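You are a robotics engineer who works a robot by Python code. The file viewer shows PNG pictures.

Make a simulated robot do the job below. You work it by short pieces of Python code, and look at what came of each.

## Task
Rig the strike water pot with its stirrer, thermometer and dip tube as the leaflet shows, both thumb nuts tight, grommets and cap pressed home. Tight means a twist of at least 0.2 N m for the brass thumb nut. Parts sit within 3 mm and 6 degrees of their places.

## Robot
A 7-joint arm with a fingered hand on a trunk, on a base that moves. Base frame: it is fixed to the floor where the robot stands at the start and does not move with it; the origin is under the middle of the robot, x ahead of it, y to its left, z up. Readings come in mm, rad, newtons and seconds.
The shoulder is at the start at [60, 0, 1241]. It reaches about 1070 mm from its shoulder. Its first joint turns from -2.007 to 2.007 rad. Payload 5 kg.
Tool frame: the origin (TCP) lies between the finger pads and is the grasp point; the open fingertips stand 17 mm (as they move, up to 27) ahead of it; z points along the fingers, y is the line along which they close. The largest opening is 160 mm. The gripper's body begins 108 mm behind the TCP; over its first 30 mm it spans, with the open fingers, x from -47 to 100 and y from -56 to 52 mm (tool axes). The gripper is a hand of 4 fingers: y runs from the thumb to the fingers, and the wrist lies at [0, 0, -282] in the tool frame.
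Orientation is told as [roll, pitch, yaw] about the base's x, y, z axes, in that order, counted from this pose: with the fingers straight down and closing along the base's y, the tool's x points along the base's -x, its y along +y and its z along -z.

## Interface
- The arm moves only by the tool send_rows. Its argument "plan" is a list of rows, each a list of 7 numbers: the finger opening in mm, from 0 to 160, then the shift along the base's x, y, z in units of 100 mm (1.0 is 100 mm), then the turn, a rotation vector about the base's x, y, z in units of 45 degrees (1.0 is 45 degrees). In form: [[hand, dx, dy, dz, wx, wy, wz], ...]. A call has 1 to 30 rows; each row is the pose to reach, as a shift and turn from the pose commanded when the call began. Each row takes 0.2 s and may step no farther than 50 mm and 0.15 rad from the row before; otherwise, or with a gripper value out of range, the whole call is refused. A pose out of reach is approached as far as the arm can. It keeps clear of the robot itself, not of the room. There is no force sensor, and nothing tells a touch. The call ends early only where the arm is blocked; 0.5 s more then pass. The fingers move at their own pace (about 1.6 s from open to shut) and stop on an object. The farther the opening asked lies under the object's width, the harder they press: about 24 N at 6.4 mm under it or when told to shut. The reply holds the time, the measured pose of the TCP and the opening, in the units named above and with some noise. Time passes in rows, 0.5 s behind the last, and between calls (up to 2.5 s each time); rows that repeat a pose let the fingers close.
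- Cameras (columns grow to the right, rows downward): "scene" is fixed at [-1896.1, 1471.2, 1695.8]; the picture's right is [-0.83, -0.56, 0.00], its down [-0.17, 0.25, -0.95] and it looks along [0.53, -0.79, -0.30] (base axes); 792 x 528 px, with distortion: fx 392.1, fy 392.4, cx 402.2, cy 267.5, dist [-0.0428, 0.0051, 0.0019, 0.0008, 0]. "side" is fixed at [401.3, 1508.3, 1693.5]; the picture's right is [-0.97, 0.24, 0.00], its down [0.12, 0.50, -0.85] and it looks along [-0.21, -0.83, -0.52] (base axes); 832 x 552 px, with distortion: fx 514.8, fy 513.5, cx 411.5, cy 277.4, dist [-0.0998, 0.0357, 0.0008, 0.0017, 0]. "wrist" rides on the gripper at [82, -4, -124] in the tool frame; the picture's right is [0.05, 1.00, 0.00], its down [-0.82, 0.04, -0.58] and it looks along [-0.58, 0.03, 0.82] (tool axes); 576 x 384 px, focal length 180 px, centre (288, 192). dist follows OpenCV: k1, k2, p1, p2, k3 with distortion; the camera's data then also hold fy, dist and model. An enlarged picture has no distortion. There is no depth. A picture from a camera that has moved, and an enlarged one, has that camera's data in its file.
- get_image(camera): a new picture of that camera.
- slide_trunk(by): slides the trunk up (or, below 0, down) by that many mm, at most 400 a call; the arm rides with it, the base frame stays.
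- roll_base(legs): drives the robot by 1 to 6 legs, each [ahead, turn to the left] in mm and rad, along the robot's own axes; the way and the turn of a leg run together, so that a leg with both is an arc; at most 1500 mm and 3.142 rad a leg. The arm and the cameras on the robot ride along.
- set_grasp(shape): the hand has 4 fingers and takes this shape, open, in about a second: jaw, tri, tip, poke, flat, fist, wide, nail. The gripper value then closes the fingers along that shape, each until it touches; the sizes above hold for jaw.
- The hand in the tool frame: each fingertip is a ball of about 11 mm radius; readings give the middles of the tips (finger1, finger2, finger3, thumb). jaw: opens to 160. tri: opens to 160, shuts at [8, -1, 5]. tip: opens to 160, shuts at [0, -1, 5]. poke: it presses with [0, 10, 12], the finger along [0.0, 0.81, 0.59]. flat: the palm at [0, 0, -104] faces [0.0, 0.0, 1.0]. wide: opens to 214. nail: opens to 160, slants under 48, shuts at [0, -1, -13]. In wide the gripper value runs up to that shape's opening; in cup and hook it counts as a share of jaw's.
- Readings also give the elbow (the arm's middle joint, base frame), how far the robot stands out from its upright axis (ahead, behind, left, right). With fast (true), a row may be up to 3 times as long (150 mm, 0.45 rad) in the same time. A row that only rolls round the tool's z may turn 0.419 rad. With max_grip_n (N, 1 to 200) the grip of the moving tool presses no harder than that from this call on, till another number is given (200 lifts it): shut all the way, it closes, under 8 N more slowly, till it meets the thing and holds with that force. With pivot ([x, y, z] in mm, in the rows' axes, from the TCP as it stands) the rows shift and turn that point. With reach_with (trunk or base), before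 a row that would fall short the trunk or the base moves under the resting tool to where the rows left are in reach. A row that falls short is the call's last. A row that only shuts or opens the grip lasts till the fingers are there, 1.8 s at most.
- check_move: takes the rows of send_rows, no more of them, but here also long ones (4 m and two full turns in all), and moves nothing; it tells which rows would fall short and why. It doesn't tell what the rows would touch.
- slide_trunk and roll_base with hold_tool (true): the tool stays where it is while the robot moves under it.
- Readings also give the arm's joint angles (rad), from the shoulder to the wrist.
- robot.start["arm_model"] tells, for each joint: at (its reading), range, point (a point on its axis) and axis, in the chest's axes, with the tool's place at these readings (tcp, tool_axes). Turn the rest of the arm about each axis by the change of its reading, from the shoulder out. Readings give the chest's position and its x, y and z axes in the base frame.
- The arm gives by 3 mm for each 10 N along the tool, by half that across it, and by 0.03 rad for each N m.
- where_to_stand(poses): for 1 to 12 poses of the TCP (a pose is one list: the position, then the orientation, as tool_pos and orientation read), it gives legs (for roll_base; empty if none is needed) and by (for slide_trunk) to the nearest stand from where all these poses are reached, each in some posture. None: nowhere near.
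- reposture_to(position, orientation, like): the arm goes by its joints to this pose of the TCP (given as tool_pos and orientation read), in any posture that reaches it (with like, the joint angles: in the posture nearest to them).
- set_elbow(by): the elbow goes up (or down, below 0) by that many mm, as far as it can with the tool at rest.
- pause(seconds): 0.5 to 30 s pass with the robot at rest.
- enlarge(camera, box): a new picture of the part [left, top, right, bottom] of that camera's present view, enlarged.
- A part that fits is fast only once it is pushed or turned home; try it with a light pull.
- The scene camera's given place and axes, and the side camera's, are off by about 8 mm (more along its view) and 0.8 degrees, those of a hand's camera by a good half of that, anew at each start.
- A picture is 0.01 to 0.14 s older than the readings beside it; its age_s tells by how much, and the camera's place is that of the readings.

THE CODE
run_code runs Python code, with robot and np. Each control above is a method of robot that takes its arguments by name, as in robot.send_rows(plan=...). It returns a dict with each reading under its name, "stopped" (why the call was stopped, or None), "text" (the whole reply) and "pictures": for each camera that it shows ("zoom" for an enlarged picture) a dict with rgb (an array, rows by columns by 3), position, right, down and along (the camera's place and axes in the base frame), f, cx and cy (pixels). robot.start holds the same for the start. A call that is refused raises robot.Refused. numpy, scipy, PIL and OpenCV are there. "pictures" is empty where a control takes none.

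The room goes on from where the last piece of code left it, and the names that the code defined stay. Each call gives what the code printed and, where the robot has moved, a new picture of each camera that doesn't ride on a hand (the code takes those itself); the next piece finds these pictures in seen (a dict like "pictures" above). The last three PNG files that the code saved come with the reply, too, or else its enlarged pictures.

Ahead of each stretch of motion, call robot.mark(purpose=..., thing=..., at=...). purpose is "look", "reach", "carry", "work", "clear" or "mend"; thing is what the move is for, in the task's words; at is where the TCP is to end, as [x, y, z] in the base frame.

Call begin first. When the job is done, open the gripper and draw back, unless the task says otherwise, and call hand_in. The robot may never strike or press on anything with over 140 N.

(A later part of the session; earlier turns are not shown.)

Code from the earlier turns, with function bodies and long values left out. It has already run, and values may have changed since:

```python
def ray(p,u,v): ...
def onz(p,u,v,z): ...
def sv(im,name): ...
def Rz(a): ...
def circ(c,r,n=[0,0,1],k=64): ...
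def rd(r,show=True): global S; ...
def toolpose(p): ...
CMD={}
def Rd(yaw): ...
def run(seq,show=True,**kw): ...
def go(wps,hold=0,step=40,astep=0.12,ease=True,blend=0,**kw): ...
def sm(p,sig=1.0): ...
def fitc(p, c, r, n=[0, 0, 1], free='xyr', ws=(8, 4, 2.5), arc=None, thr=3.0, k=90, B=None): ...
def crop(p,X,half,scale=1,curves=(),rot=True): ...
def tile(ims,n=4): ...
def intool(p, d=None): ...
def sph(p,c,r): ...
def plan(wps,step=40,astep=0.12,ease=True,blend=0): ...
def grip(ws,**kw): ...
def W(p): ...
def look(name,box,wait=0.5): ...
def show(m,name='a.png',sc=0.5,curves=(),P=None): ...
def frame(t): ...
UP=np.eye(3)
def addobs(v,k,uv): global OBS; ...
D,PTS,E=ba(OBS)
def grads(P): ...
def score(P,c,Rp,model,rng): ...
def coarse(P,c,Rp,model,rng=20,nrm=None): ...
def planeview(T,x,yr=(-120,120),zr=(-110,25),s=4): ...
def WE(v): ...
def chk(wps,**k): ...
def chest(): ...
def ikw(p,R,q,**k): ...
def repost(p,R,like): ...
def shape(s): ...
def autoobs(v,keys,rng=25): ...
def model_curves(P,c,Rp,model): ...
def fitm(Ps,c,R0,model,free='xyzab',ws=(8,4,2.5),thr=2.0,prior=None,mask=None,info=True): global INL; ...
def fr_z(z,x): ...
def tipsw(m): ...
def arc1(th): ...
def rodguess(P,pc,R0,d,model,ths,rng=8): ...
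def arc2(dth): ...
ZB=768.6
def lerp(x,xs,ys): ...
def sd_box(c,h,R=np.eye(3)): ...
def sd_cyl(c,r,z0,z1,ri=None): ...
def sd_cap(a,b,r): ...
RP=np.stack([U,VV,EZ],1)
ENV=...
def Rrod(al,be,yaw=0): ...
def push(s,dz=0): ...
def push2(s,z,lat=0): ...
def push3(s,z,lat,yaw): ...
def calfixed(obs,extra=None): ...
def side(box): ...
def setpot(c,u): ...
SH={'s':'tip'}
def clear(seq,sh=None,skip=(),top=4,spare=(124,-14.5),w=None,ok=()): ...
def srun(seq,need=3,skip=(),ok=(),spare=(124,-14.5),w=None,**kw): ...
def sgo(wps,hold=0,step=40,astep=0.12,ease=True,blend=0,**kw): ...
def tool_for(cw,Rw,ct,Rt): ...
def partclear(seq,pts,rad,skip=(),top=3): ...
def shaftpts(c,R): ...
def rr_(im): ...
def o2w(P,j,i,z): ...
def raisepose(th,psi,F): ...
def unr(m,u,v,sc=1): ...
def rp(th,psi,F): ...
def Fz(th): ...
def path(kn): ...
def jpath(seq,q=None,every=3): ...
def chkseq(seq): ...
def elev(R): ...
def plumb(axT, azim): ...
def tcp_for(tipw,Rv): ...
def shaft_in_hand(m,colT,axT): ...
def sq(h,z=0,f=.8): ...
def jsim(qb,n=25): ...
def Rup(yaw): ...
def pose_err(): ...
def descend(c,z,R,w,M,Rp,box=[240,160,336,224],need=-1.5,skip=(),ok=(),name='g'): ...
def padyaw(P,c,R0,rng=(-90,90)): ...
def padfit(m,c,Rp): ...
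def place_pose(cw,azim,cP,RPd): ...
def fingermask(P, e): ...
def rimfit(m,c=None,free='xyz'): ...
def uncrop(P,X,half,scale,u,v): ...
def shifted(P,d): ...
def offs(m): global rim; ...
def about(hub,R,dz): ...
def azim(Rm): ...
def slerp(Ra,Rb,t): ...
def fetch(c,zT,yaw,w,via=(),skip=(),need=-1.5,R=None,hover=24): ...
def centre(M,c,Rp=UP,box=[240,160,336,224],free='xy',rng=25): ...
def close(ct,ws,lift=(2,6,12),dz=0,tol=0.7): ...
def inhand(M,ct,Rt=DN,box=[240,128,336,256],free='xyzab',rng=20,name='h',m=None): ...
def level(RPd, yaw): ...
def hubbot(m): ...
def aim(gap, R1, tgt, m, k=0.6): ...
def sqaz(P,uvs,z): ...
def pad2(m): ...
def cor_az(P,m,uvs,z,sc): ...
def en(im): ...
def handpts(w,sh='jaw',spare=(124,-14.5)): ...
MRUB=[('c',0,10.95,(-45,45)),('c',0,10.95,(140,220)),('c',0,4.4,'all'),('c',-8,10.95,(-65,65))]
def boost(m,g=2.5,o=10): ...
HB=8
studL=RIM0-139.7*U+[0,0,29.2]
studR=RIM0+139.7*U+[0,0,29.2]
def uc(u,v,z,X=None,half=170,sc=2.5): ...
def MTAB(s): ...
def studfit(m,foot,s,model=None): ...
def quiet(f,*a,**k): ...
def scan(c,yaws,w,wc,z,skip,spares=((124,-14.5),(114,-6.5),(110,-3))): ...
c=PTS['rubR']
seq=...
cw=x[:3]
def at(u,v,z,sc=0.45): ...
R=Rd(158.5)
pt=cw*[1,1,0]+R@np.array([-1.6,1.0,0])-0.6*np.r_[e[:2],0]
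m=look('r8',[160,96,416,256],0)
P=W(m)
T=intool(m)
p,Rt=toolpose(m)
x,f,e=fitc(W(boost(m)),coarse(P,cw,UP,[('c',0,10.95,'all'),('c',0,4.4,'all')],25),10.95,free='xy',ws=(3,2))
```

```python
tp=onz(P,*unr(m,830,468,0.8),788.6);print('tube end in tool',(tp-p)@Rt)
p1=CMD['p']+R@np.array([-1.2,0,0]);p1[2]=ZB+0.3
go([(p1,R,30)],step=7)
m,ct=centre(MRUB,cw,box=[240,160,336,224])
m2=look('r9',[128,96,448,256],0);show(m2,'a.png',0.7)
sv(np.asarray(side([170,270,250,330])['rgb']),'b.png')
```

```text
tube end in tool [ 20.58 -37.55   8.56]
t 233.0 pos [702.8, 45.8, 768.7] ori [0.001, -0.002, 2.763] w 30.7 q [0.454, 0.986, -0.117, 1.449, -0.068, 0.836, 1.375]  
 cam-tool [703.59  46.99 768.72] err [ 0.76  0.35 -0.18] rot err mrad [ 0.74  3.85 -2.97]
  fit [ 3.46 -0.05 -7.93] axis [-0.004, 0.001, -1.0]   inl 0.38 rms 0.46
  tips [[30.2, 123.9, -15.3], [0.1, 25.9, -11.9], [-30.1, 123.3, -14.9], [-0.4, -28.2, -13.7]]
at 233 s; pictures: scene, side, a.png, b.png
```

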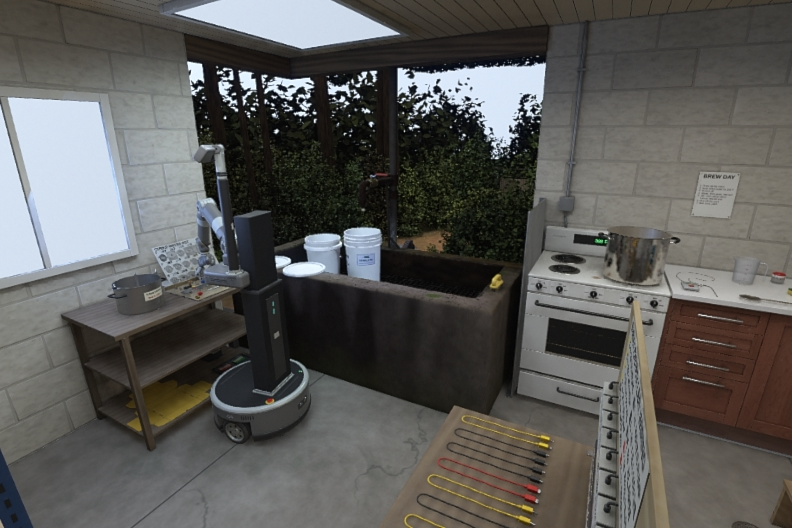

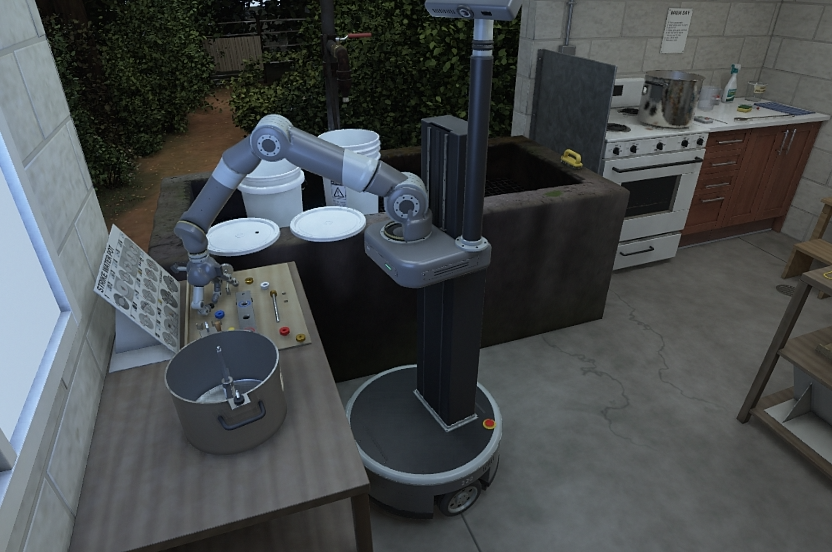

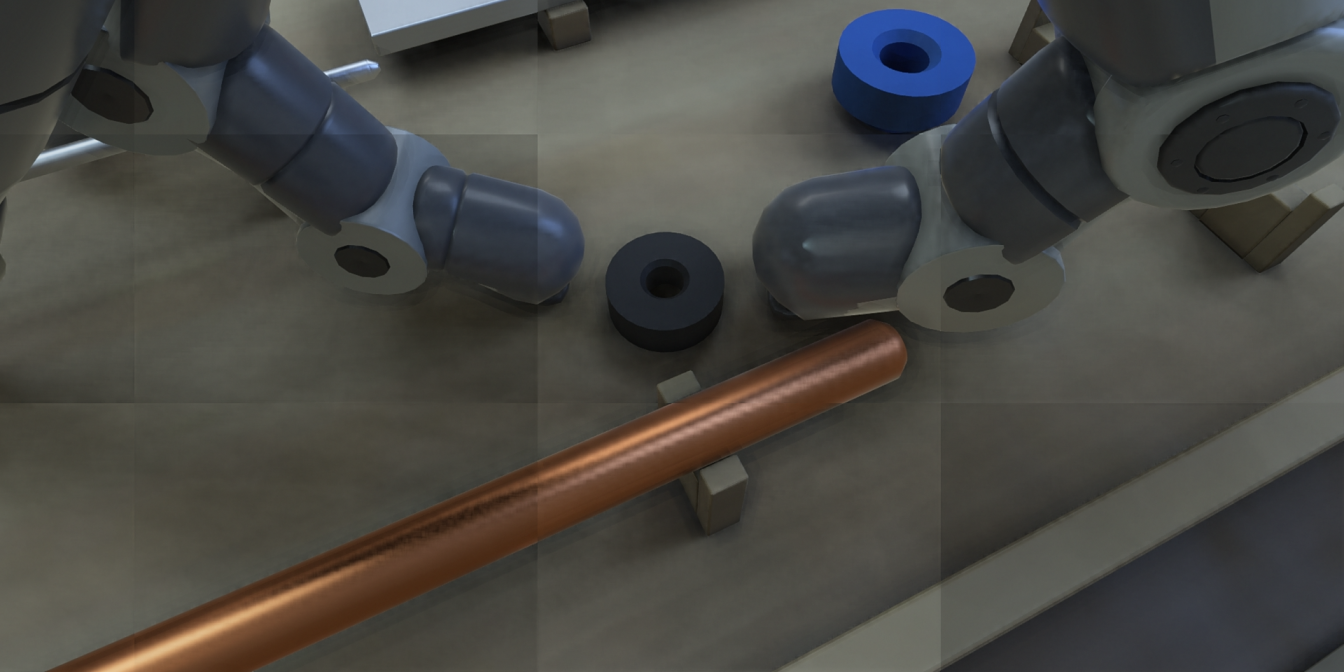

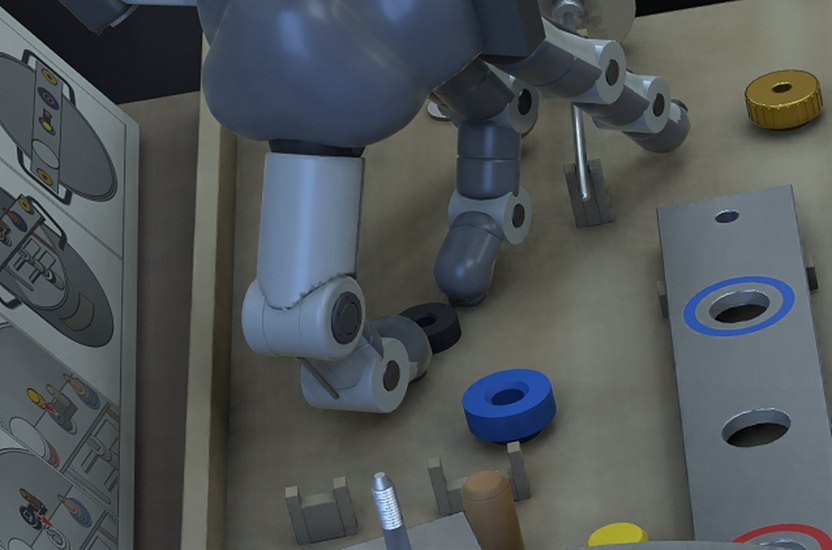

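```python
p=CMD['p']+R@np.array([2.2,0.6,0])+[0,0,-0.9]
r=run([(p,R,30)],show=False);print(r['tool_pos'],r['fingertips'])
r=run([(p,R,0)],show=False,max_grip_n=4);print(r['clock'],r['tool_pos'],r['fingertips'],r['width'])
robot.mark(purpose='carry',thing='rubber washer',at=[648,414,935])
r=run([(p+R@np.array([-dx,0,0])+[0,0,h],R,0) for h,dx in ((3,1.5),(10,4),(18,5),(28,5),(40,5))]);print(r['fingertips'],r['width'])
m=look('h',[192,128,384,256],0);mb=boost(m)
_,cP,RPd=inhand(MRUB,np.array([0.5,-2,-6.5]),m=mb);T=intool(mb)
sv(crop(T,cP,160,2.5,curves=model_curves(T,cP,RPd,MRUB)),'a.png')
sv(np.asarray(side([170,260,250,320])['rgb']),'b.png')
```

```text
[704.7, 44.8, 767.1] [[30.2, 123.9, -15.3], [0.1, 25.9, -11.9], [-30.1, 123.3, -14.9], [-0.4, -28.2, -13.7]]
235.2 [705.1, 44.7, 770.2] [[29.8, 115.1, -7.3], [0.1, 17.3, -11.5], [-29.9, 115.0, -6.9], [0.7, -22.3, -14.9]] 14.8
t 236.6 pos [700.3, 47.1, 809.7] ori [-0.002, -0.002, 2.763] w 13.2 q [0.443, 0.908, -0.131, 1.48, -0.084, 0.892, 1.356]  
 cam-tool [699.9   48.27 808.97] err [-0.1   1.16  0.97] rot err mrad [ 3.15  2.35 -3.99]
[[29.6, 104.7, -0.3], [-0.4, 16.7, -12.2], [-30.6, 109.2, -1.4], [0.7, -22.3, -14.9]] 13.2
  fit [ 1.04 -2.34 -8.11] axis [0.003, 0.014, -1.0]   inl 0.48 rms 0.20
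at 237 s; pictures: scene, side, a.png, b.png
```

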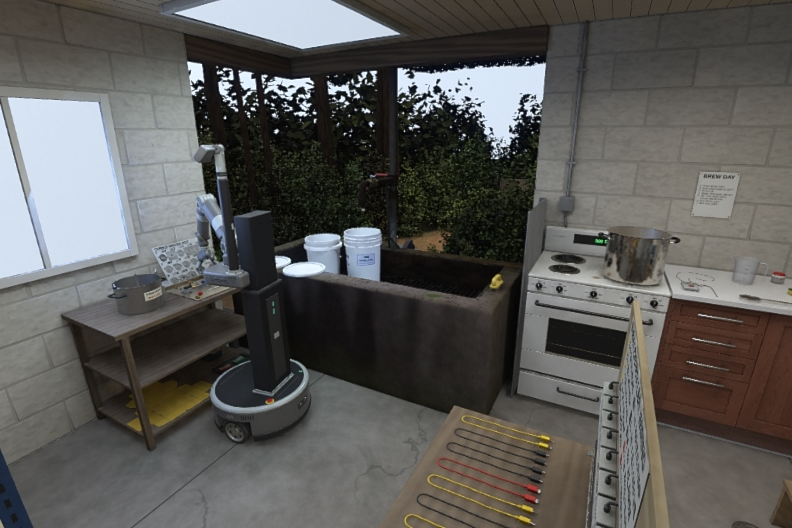

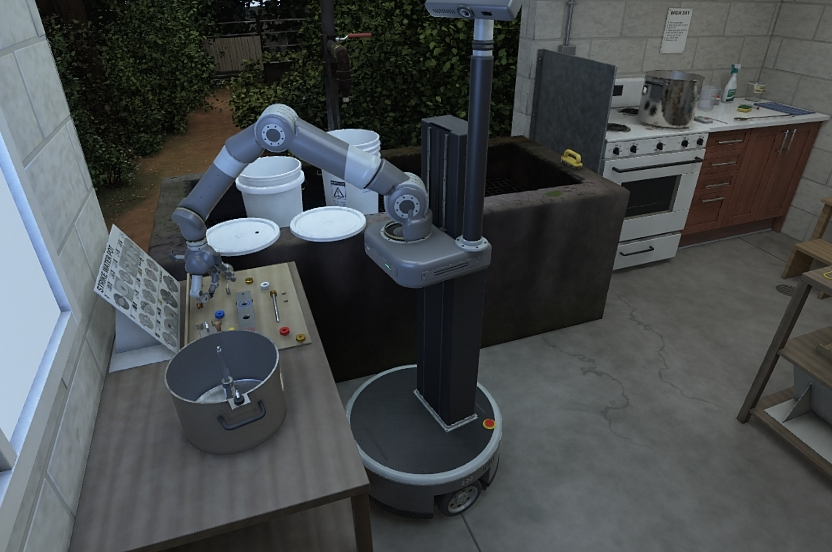

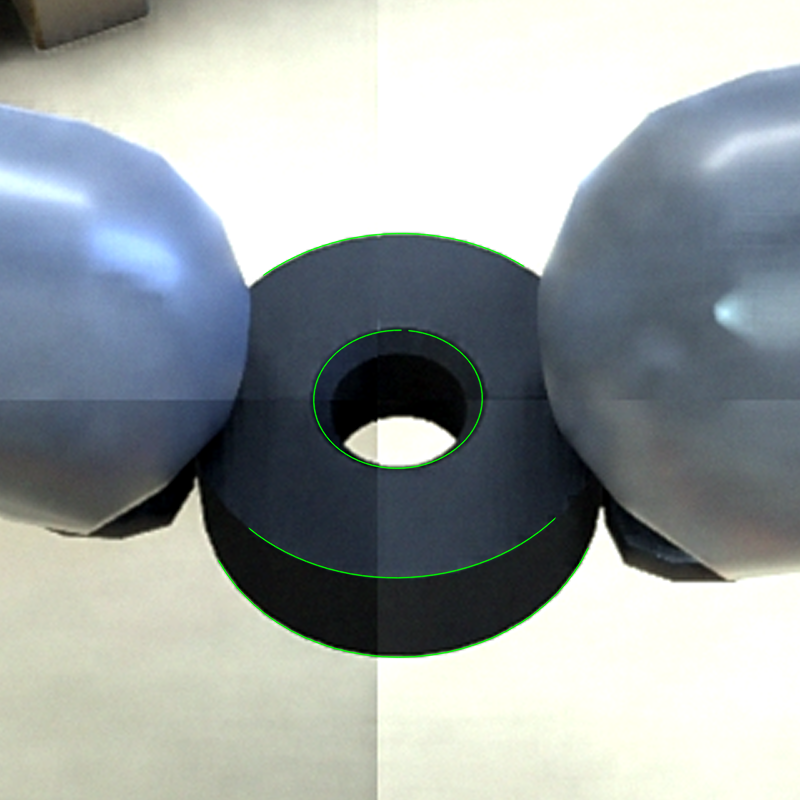

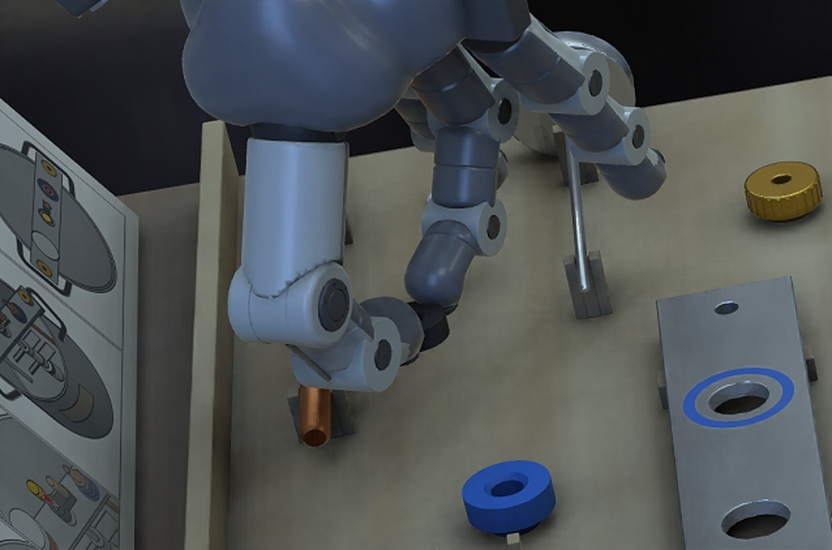

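```python
ENV.pop('rubR',None)
R1=level(RPd,197);pa=studR+[0,0,30]-R1@(cP-HB*RPd[:,2])
sgo([([690,80,900],Rd(165),None),([660,300,1005],Rd(190),None),(pa+[0,-10,15],R1,None),(pa,R1,None)],step=[42,48,38,15],blend=40,need=10,spare=(108,-1))
m=look('r10',[192,64,384,256],0);P=W(m)
ft=studfit(m,studR-[0,0,29.2],1,MTAB(1)+[('c',29.2,1.5,'all'),('s',10,24,3.0)])
mb=boost(m);_,cP,RPd=inhand(MRUB,cP,RPd,m=mb);d=hubbot(m)-ft-[0,0,29.2];print('washer bottom - tip',d)
sv(crop(P,ft+[0,0,25],200,2.2,curves=model_curves(P,ft,RP,MTAB(1))+[ft+[0,0,29.2]]),'b.png')
```

```text
clear: f3-therm 27.3@0, f1-therm 36.4@0, f2-therm 53.2@0, th-therm 79.8@0
t 239.6 pos [647.8, 412.4, 992.4] ori [0.009, 0.0, -2.849] w 13.3 q [-0.051, 0.555, 0.051, 1.578, -0.368, 1.185, 1.346]  
 cam-tool [646.72 414.51 990.25] err [-0.85  3.23  0.13] rot err mrad [ 2.37  2.34 -3.06]
  fit [649.59 415.79 931.  ] axis [0.0, 0.0, 1.0]   inl 0.50 rms 0.38
  fit [ 1.34 -2.44 -8.17] axis [0.003, 0.014, -1.0]   inl 0.48 rms 0.15
washer bottom - tip [-2.34  1.54 30.2 ]
at 240 s; pictures: scene, side, b.png
```

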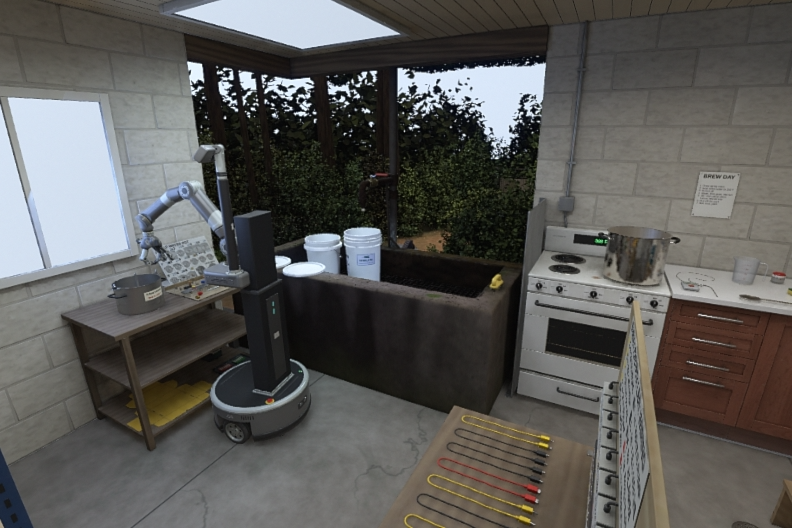

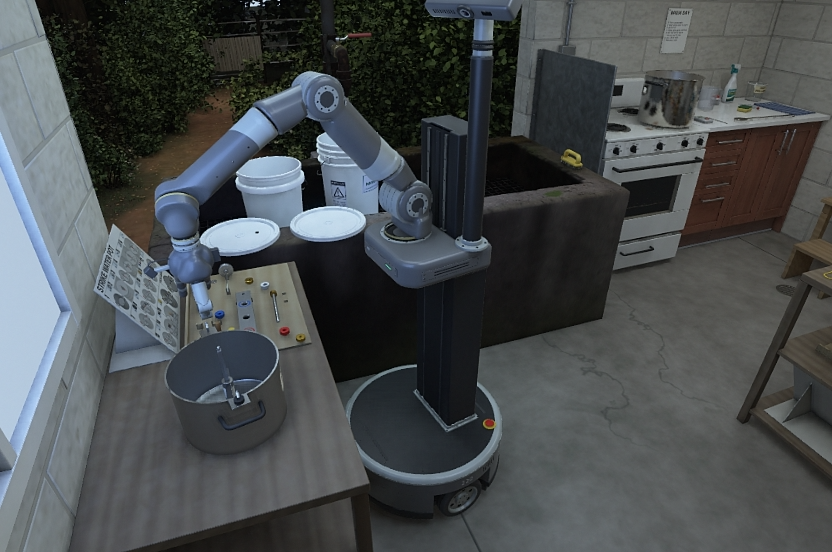

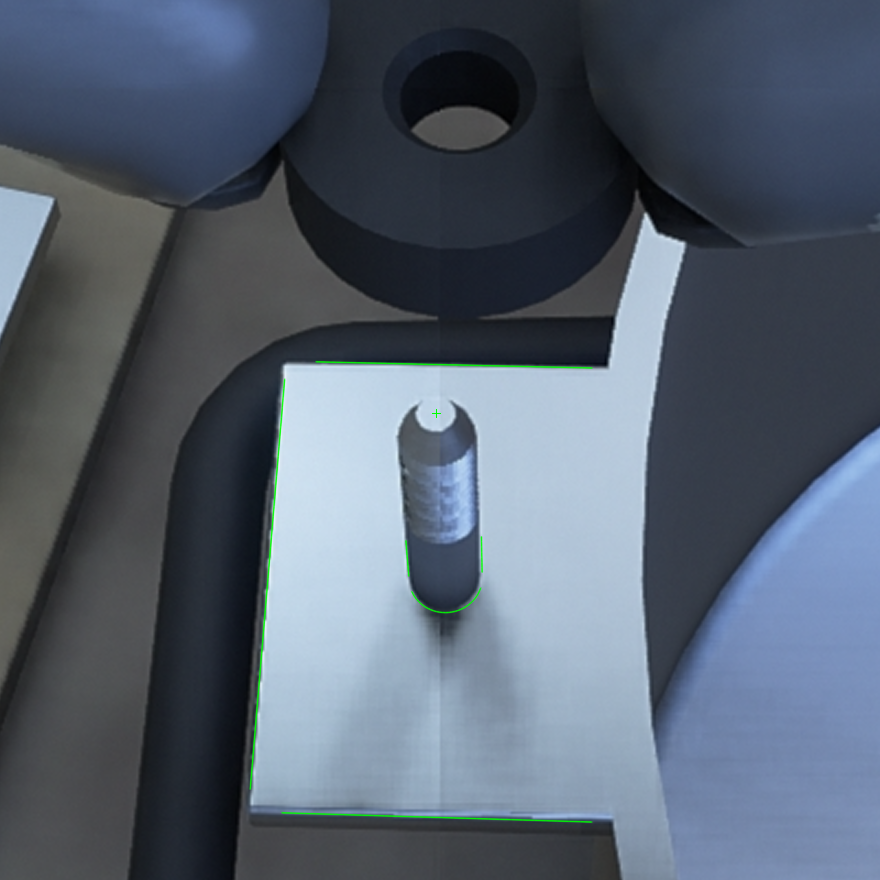

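```python
ftR=ft.copy()
go([(CMD['p']-np.r_[d[:2],d[2]-3],R1,None)],step=12)
m=look('r11',[224,96,352,224],0);P=W(m);ft=studfit(m,ft,1)
mb=boost(m);_,cP,RPd=inhand(MRUB,cP,RPd,m=mb);d=hubbot(m)-ft-[0,0,29.2];print('washer bottom - tip',d)
sv(crop(P,ft+[0,0,10],170,2.5,curves=model_curves(P,ft,RP,MTAB(1))+[ft+[0,0,29.2]]),'b.png')
```

```text
t 240.8 pos [648.4, 408.6, 965.3] ori [0.009, 0.002, -2.849] w 13.3 q [-0.044, 0.588, 0.047, 1.599, -0.347, 1.119, 1.361]  
 cam-tool [649.7  409.63 963.41] err [-0.21 -0.11  0.48] rot err mrad [ 0.49  3.69 -5.05]
  fit [650.63 415.07 931.  ] axis [0.0, 0.0, 1.0]   inl 0.40 rms 0.39
  fit [ 1.02 -2.45 -7.72] axis [0.008, 0.012, -1.0]   inl 0.43 rms 0.24
washer bottom - tip [-0.74 -2.74  2.89]
at 241 s; pictures: scene, side, b.png
```

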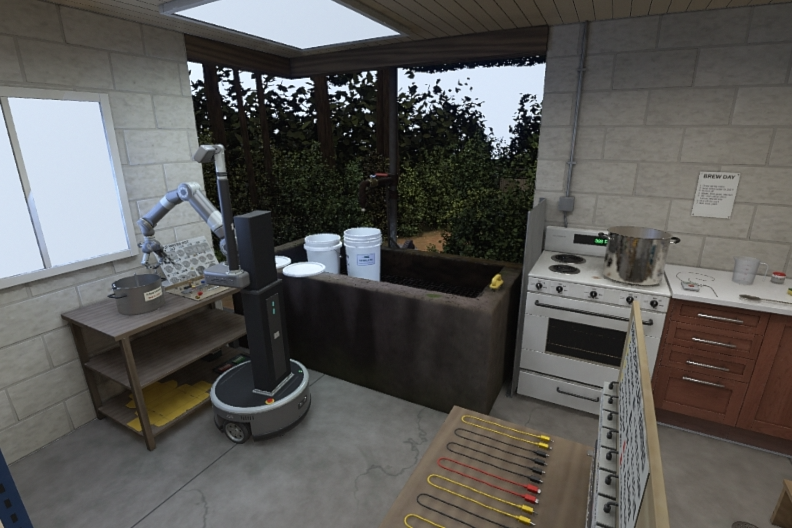

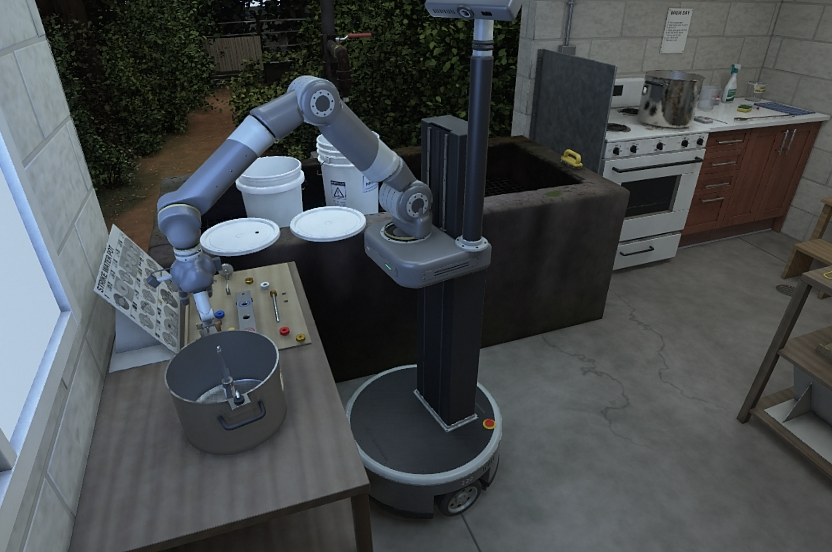

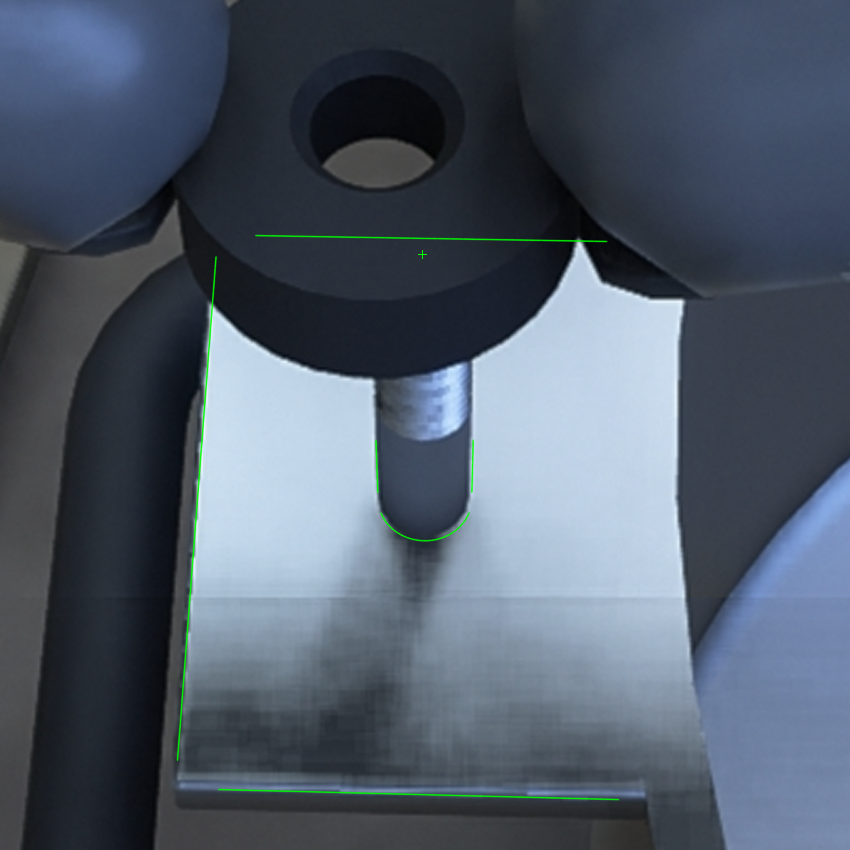

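```python
def chk_stud(s,M=None,name='r'):
    global ft,cP,RPd,m,P
    m=look(name,[224,96,352,224],0);P=W(m);ft=studfit(m,ft,s,M)
    mb=boost(m);_,cP,RPd=inhand(MRUB,cP,RPd,m=mb);d=hubbot(m)-ft-[0,0,29.2];print('washer bottom - tip',d);return d
run([(CMD['p']-np.r_[d[:2],1.5],R1,0)])
d=chk_stud(1)
if np.hypot(*d[:2])<1.8:
    p=CMD['p']-np.r_[d[:2],0]*0.8
    run([(p-[0,0,h],R1,0) for h in (1.5,4,7,10,14)])
    d=chk_stud(1)
show(m,'a.png',1)
```

```text
t 241.3 pos [650.6, 411.6, 962.1] ori [0.009, 0.0, -2.849] w 13.3 q [-0.049, 0.597, 0.047, 1.588, -0.349, 1.121, 1.365]  
 cam-tool [650.6  413.53 961.6 ] err [-0.05  1.05  0.18] rot err mrad [ 1.04  2.55 -2.92]
  fit [649.79 415.1  931.  ] axis [0.0, 0.0, 1.0]   inl 0.45 rms 0.48
  fit [ 0.92 -2.42 -7.55] axis [0.011, 0.012, -1.0]   inl 0.49 rms 0.20
washer bottom - tip [0.88 1.08 0.92]
t 242.8 pos [648.2, 410.9, 948.0] ori [0.01, 0.002, -2.85] w 12.3 q [-0.049, 0.611, 0.045, 1.607, -0.337, 1.082, 1.377]  
 cam-tool [648.76 411.72 947.29] err [-1.19  0.1  -0.13] rot err mrad [ 1.57  3.86 -5.77]
  fit [650.48 414.73 931.  ] axis [0.0, 0.0, 1.0]   inl 0.30 rms 0.36
  fit [ 1.46 -3.31 -6.72] axis [0.011, -0.118, -0.993]   inl 0.46 rms 0.37
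washer bottom - tip [ -1.08  -0.37 -14.16]
at 243 s; pictures: scene, side, a.png
```

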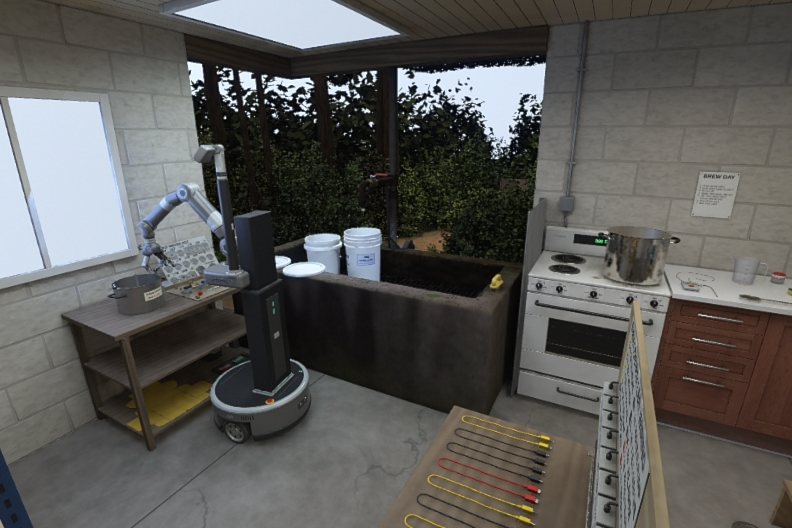

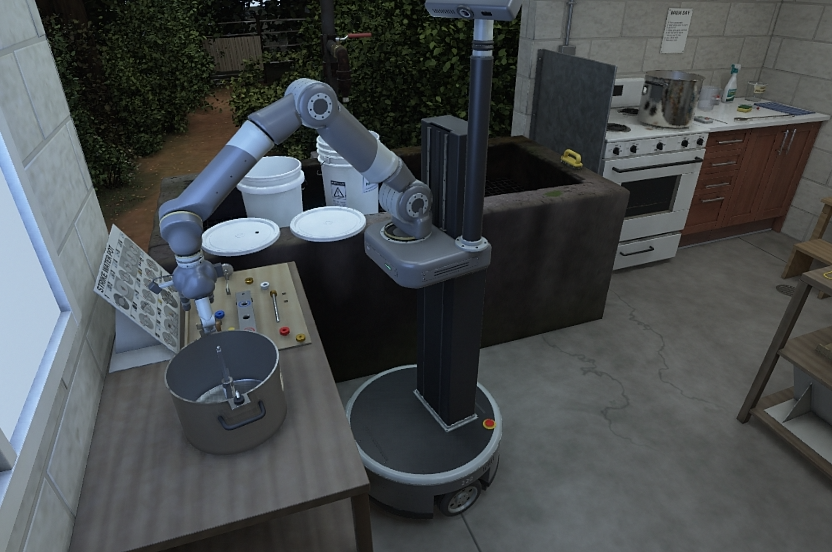

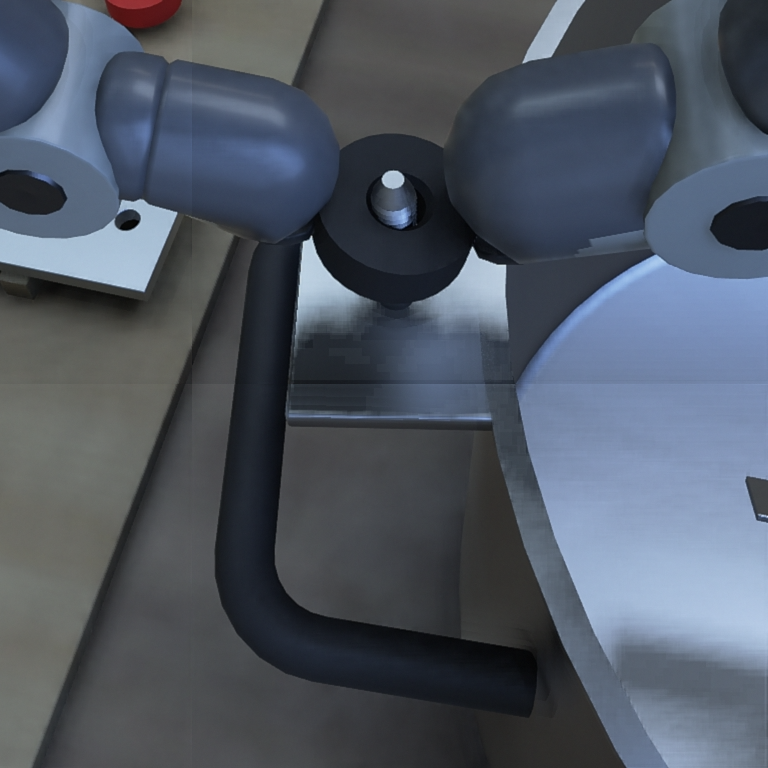

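```python
p=CMD['p']+[0.8,0.3,0]
run([(p-[0,0,h],R1,0) for h in (4,9,13)],show=False)
robot.mark(purpose='clear',thing='rubber washer',at=[650,400,1005])
p=CMD['p'];run([(p,R1,32)],show=False)
m=look('r12',[224,96,352,224],0);show(m,'b.png',0.7)
ENV['rubSR']=sd_cyl(studR,11,931,939)
go([(p+[0,0,35],None,None),(p+[-8,-35,75],Rd(207),None)],step=[20,40],blend=15,show=False)
robot.mark(purpose='reach',thing='bridge bar',at=[590,143,786])
shape('jaw');SH['s']='jaw'
bc=(PTS['hl']+PTS['hr'])/2;print(bc)
bax=(PTS['hl']-PTS['hr']);bax[2]=0;bax/=np.linalg.norm(bax);baz=np.degrees(np.arctan2(bax[1],bax[0]));print(baz)
for off in (0,8,12,16,20):
    print(off,end='');clear([(np.r_[(bc-off*bax)[:2],786],Rd(baz+180),58)],skip=('bar','board','table'))
```

```text
t 247.7 pos [642.1, 377.6, 1009.2] ori [0.003, 0.001, -2.666] w 160.2 q [0.026, 0.496, 0.07, 1.627, -0.368, 1.196, 1.1]  
[[30.1, 91.2, 5.9], [-0.9, 88.5, 7.6], [-30.4, 91.9, 6.2], [0.1, -88.0, 6.0]]
[588.36 154.85 784.39]
95.60531349584893
0  clear: f1-cap -5.5@0, f1-knob 9.8@0, f3-gblue 12.3@0, f2-crC 14.4@0
8  clear: f1-cap 2.0@0, f3-gblue 8.8@0, f2-crC 12.4@0, f1-knob 15.1@0
12  clear: f1-cap 5.9@0, f3-gblue 7.6@0, f2-crC 12.3@0, f1-knob 18.1@0
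16  clear: f3-gblue 6.8@0, f1-cap 9.8@0, f2-crC 12.3@0, f2-gblue 21.1@0
20  clear: f3-gblue 6.5@0, f2-crC 12.7@0, f1-cap 13.7@0, f2-gblue 18.3@0
at 248 s; pictures: scene, side, b.png
```

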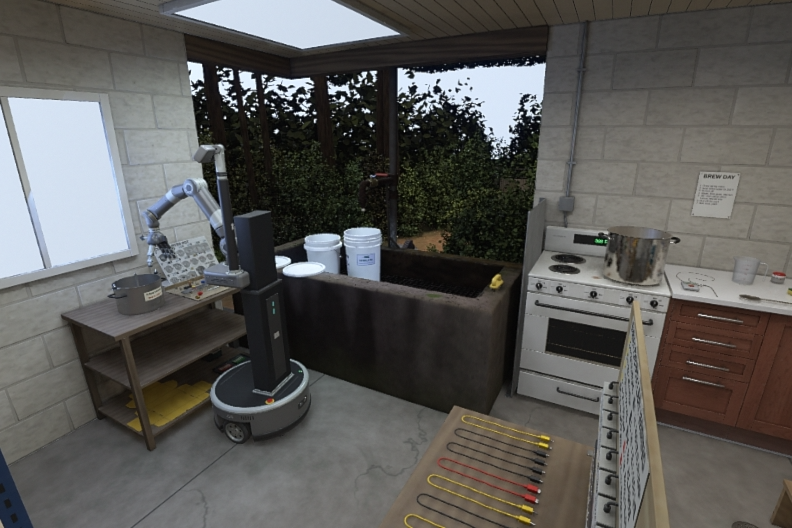

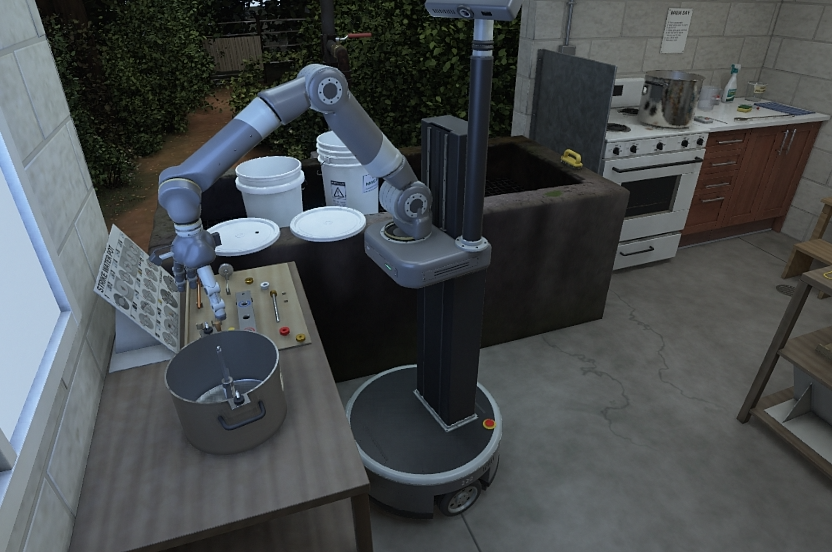

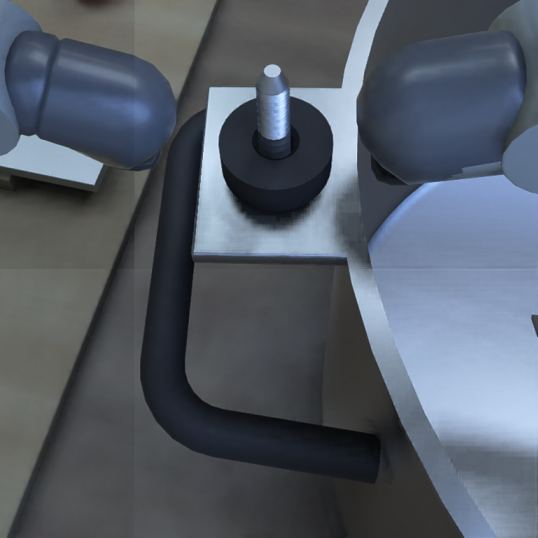

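```python
g=bc-11*bax;R=Rd(baz+180)
sgo([([615,260,975],Rd(250),58),([g[0],g[1],860],R,58),([g[0],g[1],808],R,58)],step=[42,42,24],astep=0.14,blend=30,need=4)
m=look('b1',[160,0,416,384],0);P=W(m)
MBAR=[('c',0,10.5,'all')]
def barmodel(lo=-150,hi=150):
    M=[('l',(lo,s*23.5,0),(hi,s*23.5,0)) for s in(1,-1)];return M
RB=Rz(baz)
cur=[circ(bc+k*bax,r) for k,r in((0,10.5),(77,10.5),(-77,10.5),(140,4),(-140,4))]+model_curves(P,bc,RB,barmodel())
show(m,'a.png',0.45,curves=cur,P=P)
```

```text
clear: f3-bar 12.7@12, f2-bar 12.8@12, f1-bar 12.8@12, th-bar 14.6@12
t 250.7 pos [589.3, 144.3, 807.5] ori [-0.002, 0.001, -1.478] w 58.0 q [0.564, 0.696, 0.195, 1.953, -0.41, 0.599, -0.159]  
 cam-tool [588.72 145.15 806.48] err [-0.71  1.25 -1.52] rot err mrad [-1.22  1.74 -5.12]
at 251 s; pictures: scene, side, a.png
```

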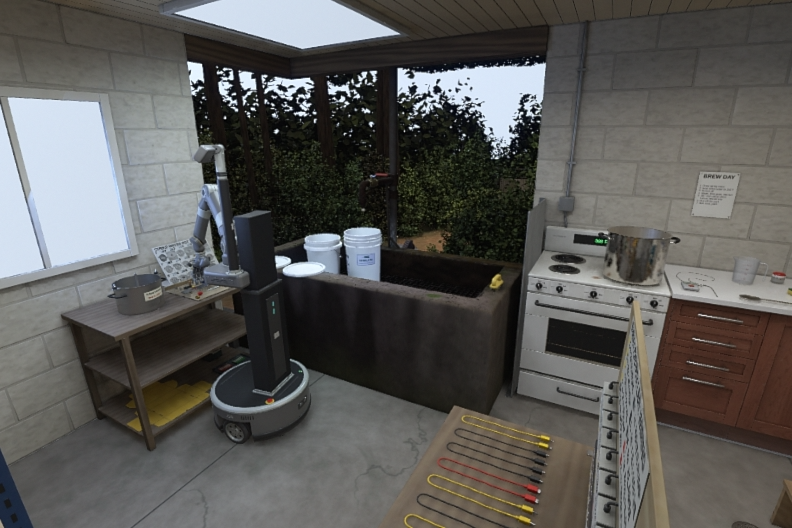

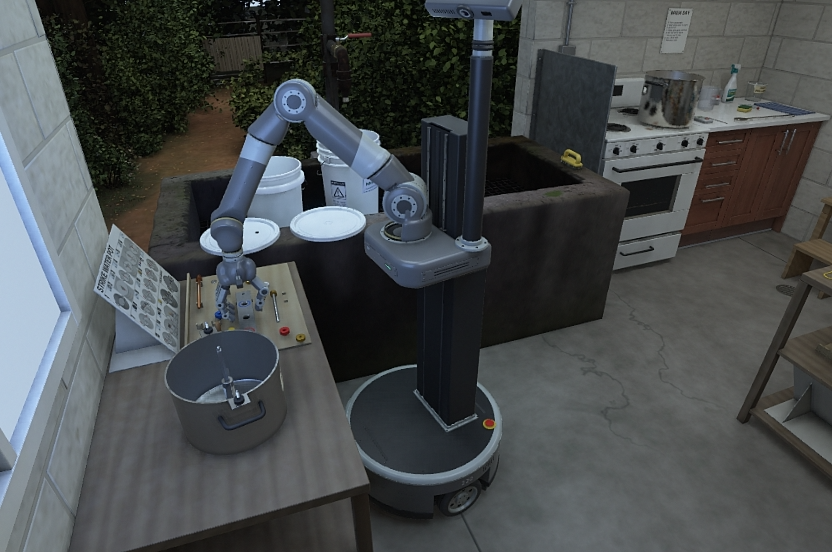

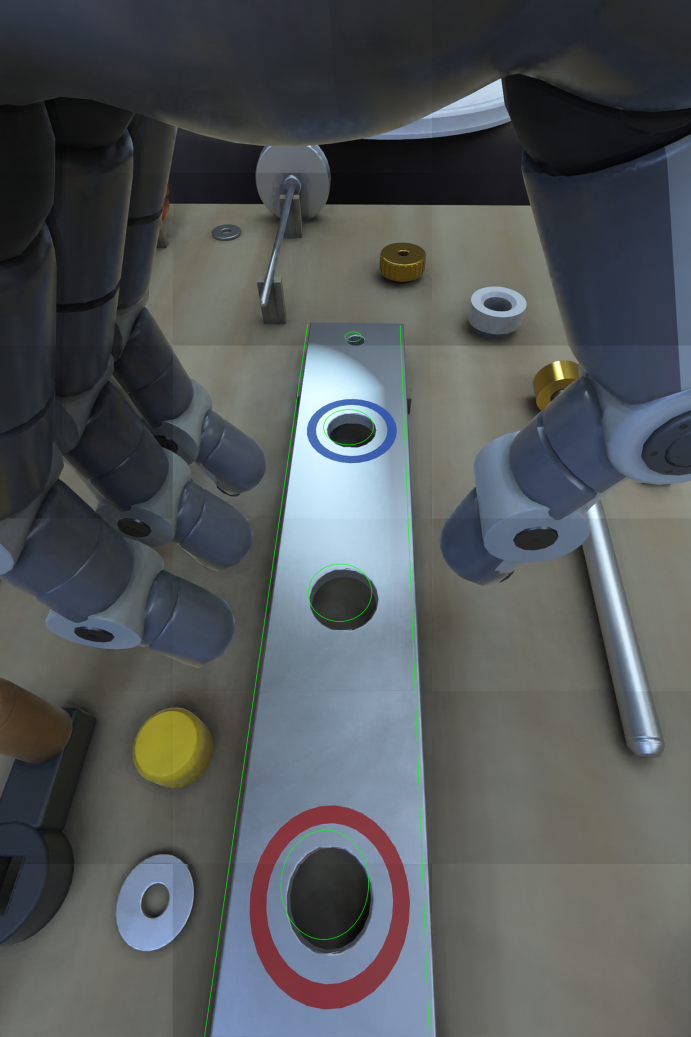

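```python
res={}
for nm,k,r0 in(('red_o',77,18.8),('red_i',77,15),('red_h',77,10.5),('ctr',0,11.5),('blue_o',-77,18.8),('blue_i',-77,15),('blue_h',-77,10.5),('hr',-140,4)):
    c0=coarse(P,bc+k*bax+[-1,2.5,0],UP,[('c',0,r0,'all')],8);x,f,e=fitc(P,c0,r0,free='xyr',ws=(4,2.5));res[nm]=x;print(nm,x,round(f,2),round(e,2),(x[:3]-bc)@RB)
sv(tile([crop(P,res[k][:3],h,300/h,curves=[circ(res[k][:3],res[k][3])]) for k,h in(('ctr',100),('hr',50),('red_h',200),('blue_h',110))],2),'b.png')
for s in(1,-1):
    cc,RR=fitm(P,bc+[-1,0,0],RB,[('l',(-140,s*23.5,0),(-50,s*23.5,0)),('l',(-40,s*23.5,0),(20,s*23.5,0)),('l',(20,s*23.5,0),(90,s*23.5,0))],free='xc',ws=(8,4,2));print(s,(cc-bc)@RB,azim(RR))
```

```text
red_o [579.2  234.28 784.39  18.81] 0.84 0.29 [79.94  1.35  0.  ]
red_i [579.21 234.28 784.39  14.89] 0.74 0.19 [79.94  1.35  0.  ]
red_h [579.15 234.2  784.39  10.2 ] 0.34 0.45 [79.87  1.42  0.  ]
ctr [586.7  157.23 784.39  11.19] 0.58 0.39 [2.53 1.42 0.  ]
blue_o [594.3   79.64 784.39  18.81] 0.93 0.12 [-75.44   1.43   0.  ]
blue_i [594.34  79.63 784.39  14.95] 0.93 0.13 [-75.45   1.39   0.  ]
blue_h [594.32  79.94 784.39  10.22] 0.72 0.34 [-75.14   1.38   0.  ]
hr [600.21  18.72 784.39   4.  ] 0.74 0.36 [-136.64    1.5     0.  ]
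  fit [587.02 154.85 784.39] axis [0.0, 0.0, 1.0] xaxis [-0.098, 0.995, 0.0] inl 0.78 rms 0.14
1 [0.13 1.33 0.  ] 95.60933276614874
  fit [586.79 154.85 784.39] axis [0.0, 0.0, 1.0] xaxis [-0.097, 0.995, 0.0] inl 0.82 rms 0.14
-1 [0.15 1.56 0.  ] 95.56539648620127
at 251 s; pictures: b.png
```

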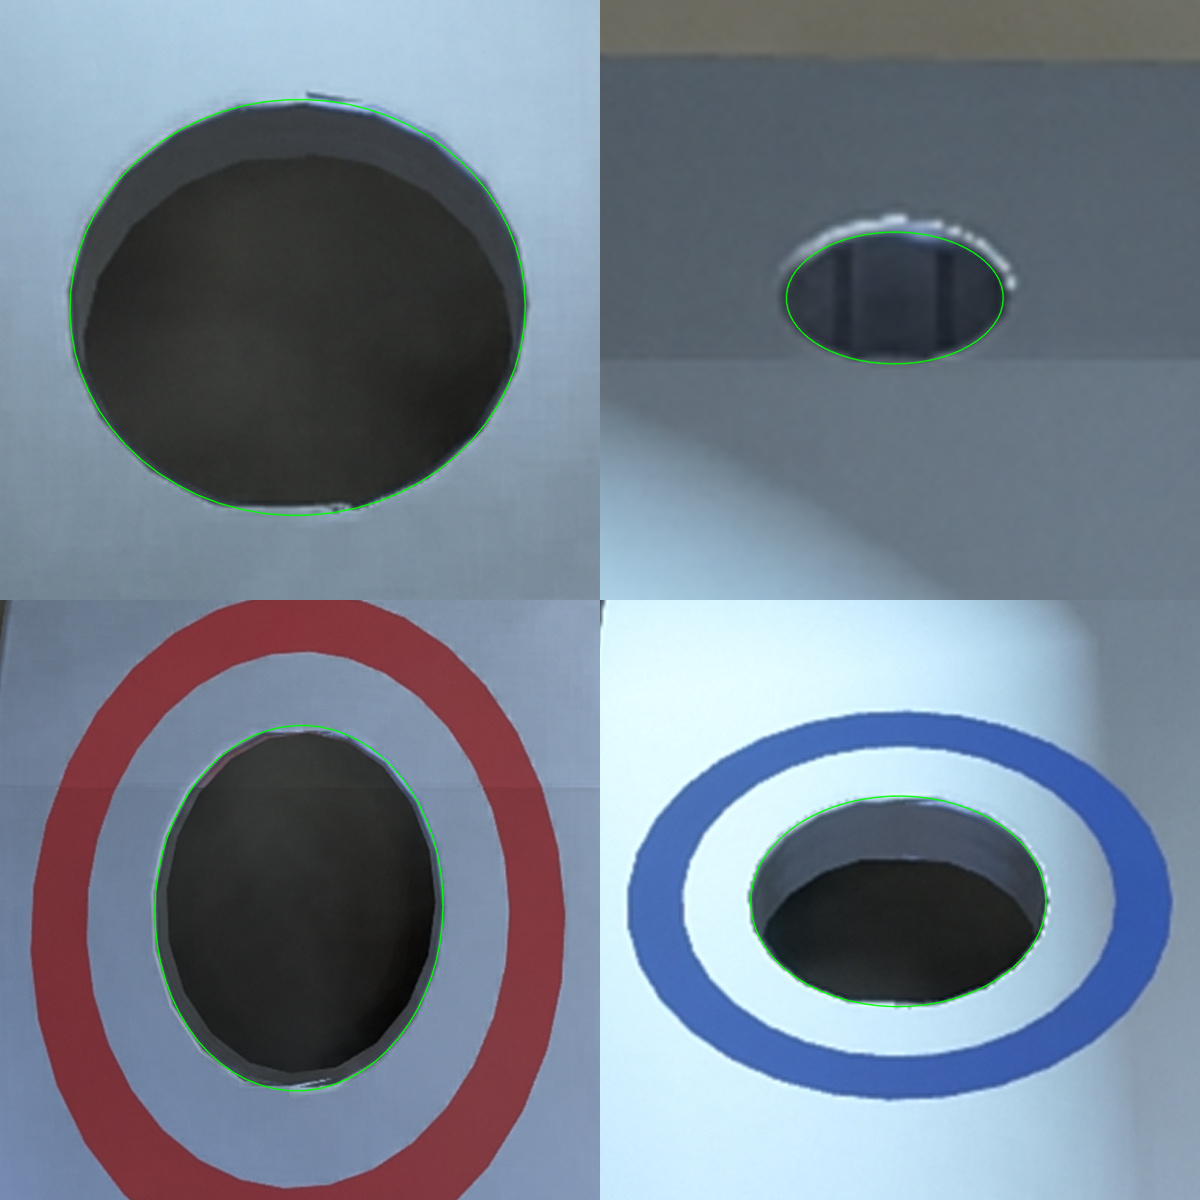

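```python
_mcur=model_curves
def model_curves(P,c,Rp,model):
    return [x for it in model for x in ([c+it[1]@Rp.T] if it[0]=='P' else _mcur(P,c,Rp,[it]))]
def oc(x,r,z=0,y=0,k=60): return ('P',circ([x,y,z],r,k=k)[:-1])
MBAR=[oc(77.7,18.8),oc(77.7,14.9),oc(-77.7,18.8),oc(-77.7,14.9),oc(0,11.2),oc(-139.5,4,k=24)]+[('l',(a,s*23.4,0),(b,s*23.4,0)) for s in(1,-1) for a,b in((-145,-50),(45,95))]
bc2,RB2=fitm(P,np.array([586.8,157,784.39]),RB,MBAR,free='xyzabc',ws=(3,2))
bc2=np.array([586.8,157,784.39]);e=toolpose(m)[0]-CMD['p']
g=bc2-12.5*bax-0.5*np.r_[e[:2],0]+R@np.array([0,0.4,0])
sgo([([g[0],g[1],787.2],R,58)],step=8,need=2,skip=('bar','board','table'))
m=look('b2',[224,32,352,320],0);T=intool(m);p,Rt=toolpose(m)
ct=coarse(T,(bc2-p)@Rt,Rt.T@RB,MBAR,20);ct,Rb=fitm(T,ct,Rt.T@RB,MBAR,free='xyzabc',ws=(4,2));print(S['fingertips'])
show(m,'a.png',0.5,curves=model_curves(T,ct,Rb,MBAR),P=T)
```

```text
fit [586.74 156.93 784.43] axis [0.005, -0.001, 1.0] xaxis [-0.097, 0.995, 0.001] inl 0.70 rms 0.31
  clear: f1-cap 5.1@4, f3-gblue 9.0@4, f2-crC 13.5@4, f1-knob 17.9@4
t 252.2 pos [588.8, 143.7, 787.1] ori [-0.002, 0.001, -1.478] w 58.0 q [0.552, 0.738, 0.18, 1.948, -0.408, 0.553, -0.136]  
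 cam-tool [587.19 144.62 786.65] err [-1.58  0.64 -0.55] rot err mrad [-0.69  0.28 -5.22]
  fit [12.04 -0.17  1.09] axis [-0.002, 0.007, -1.0] xaxis [1.0, -0.005, -0.002] inl 0.54 rms 0.34
[[29.7, 39.7, 7.0], [-0.2, 39.6, 6.7], [-29.8, 39.4, 6.5], [-0.1, -43.1, 5.3]]
at 252 s; pictures: scene, side, a.png
```

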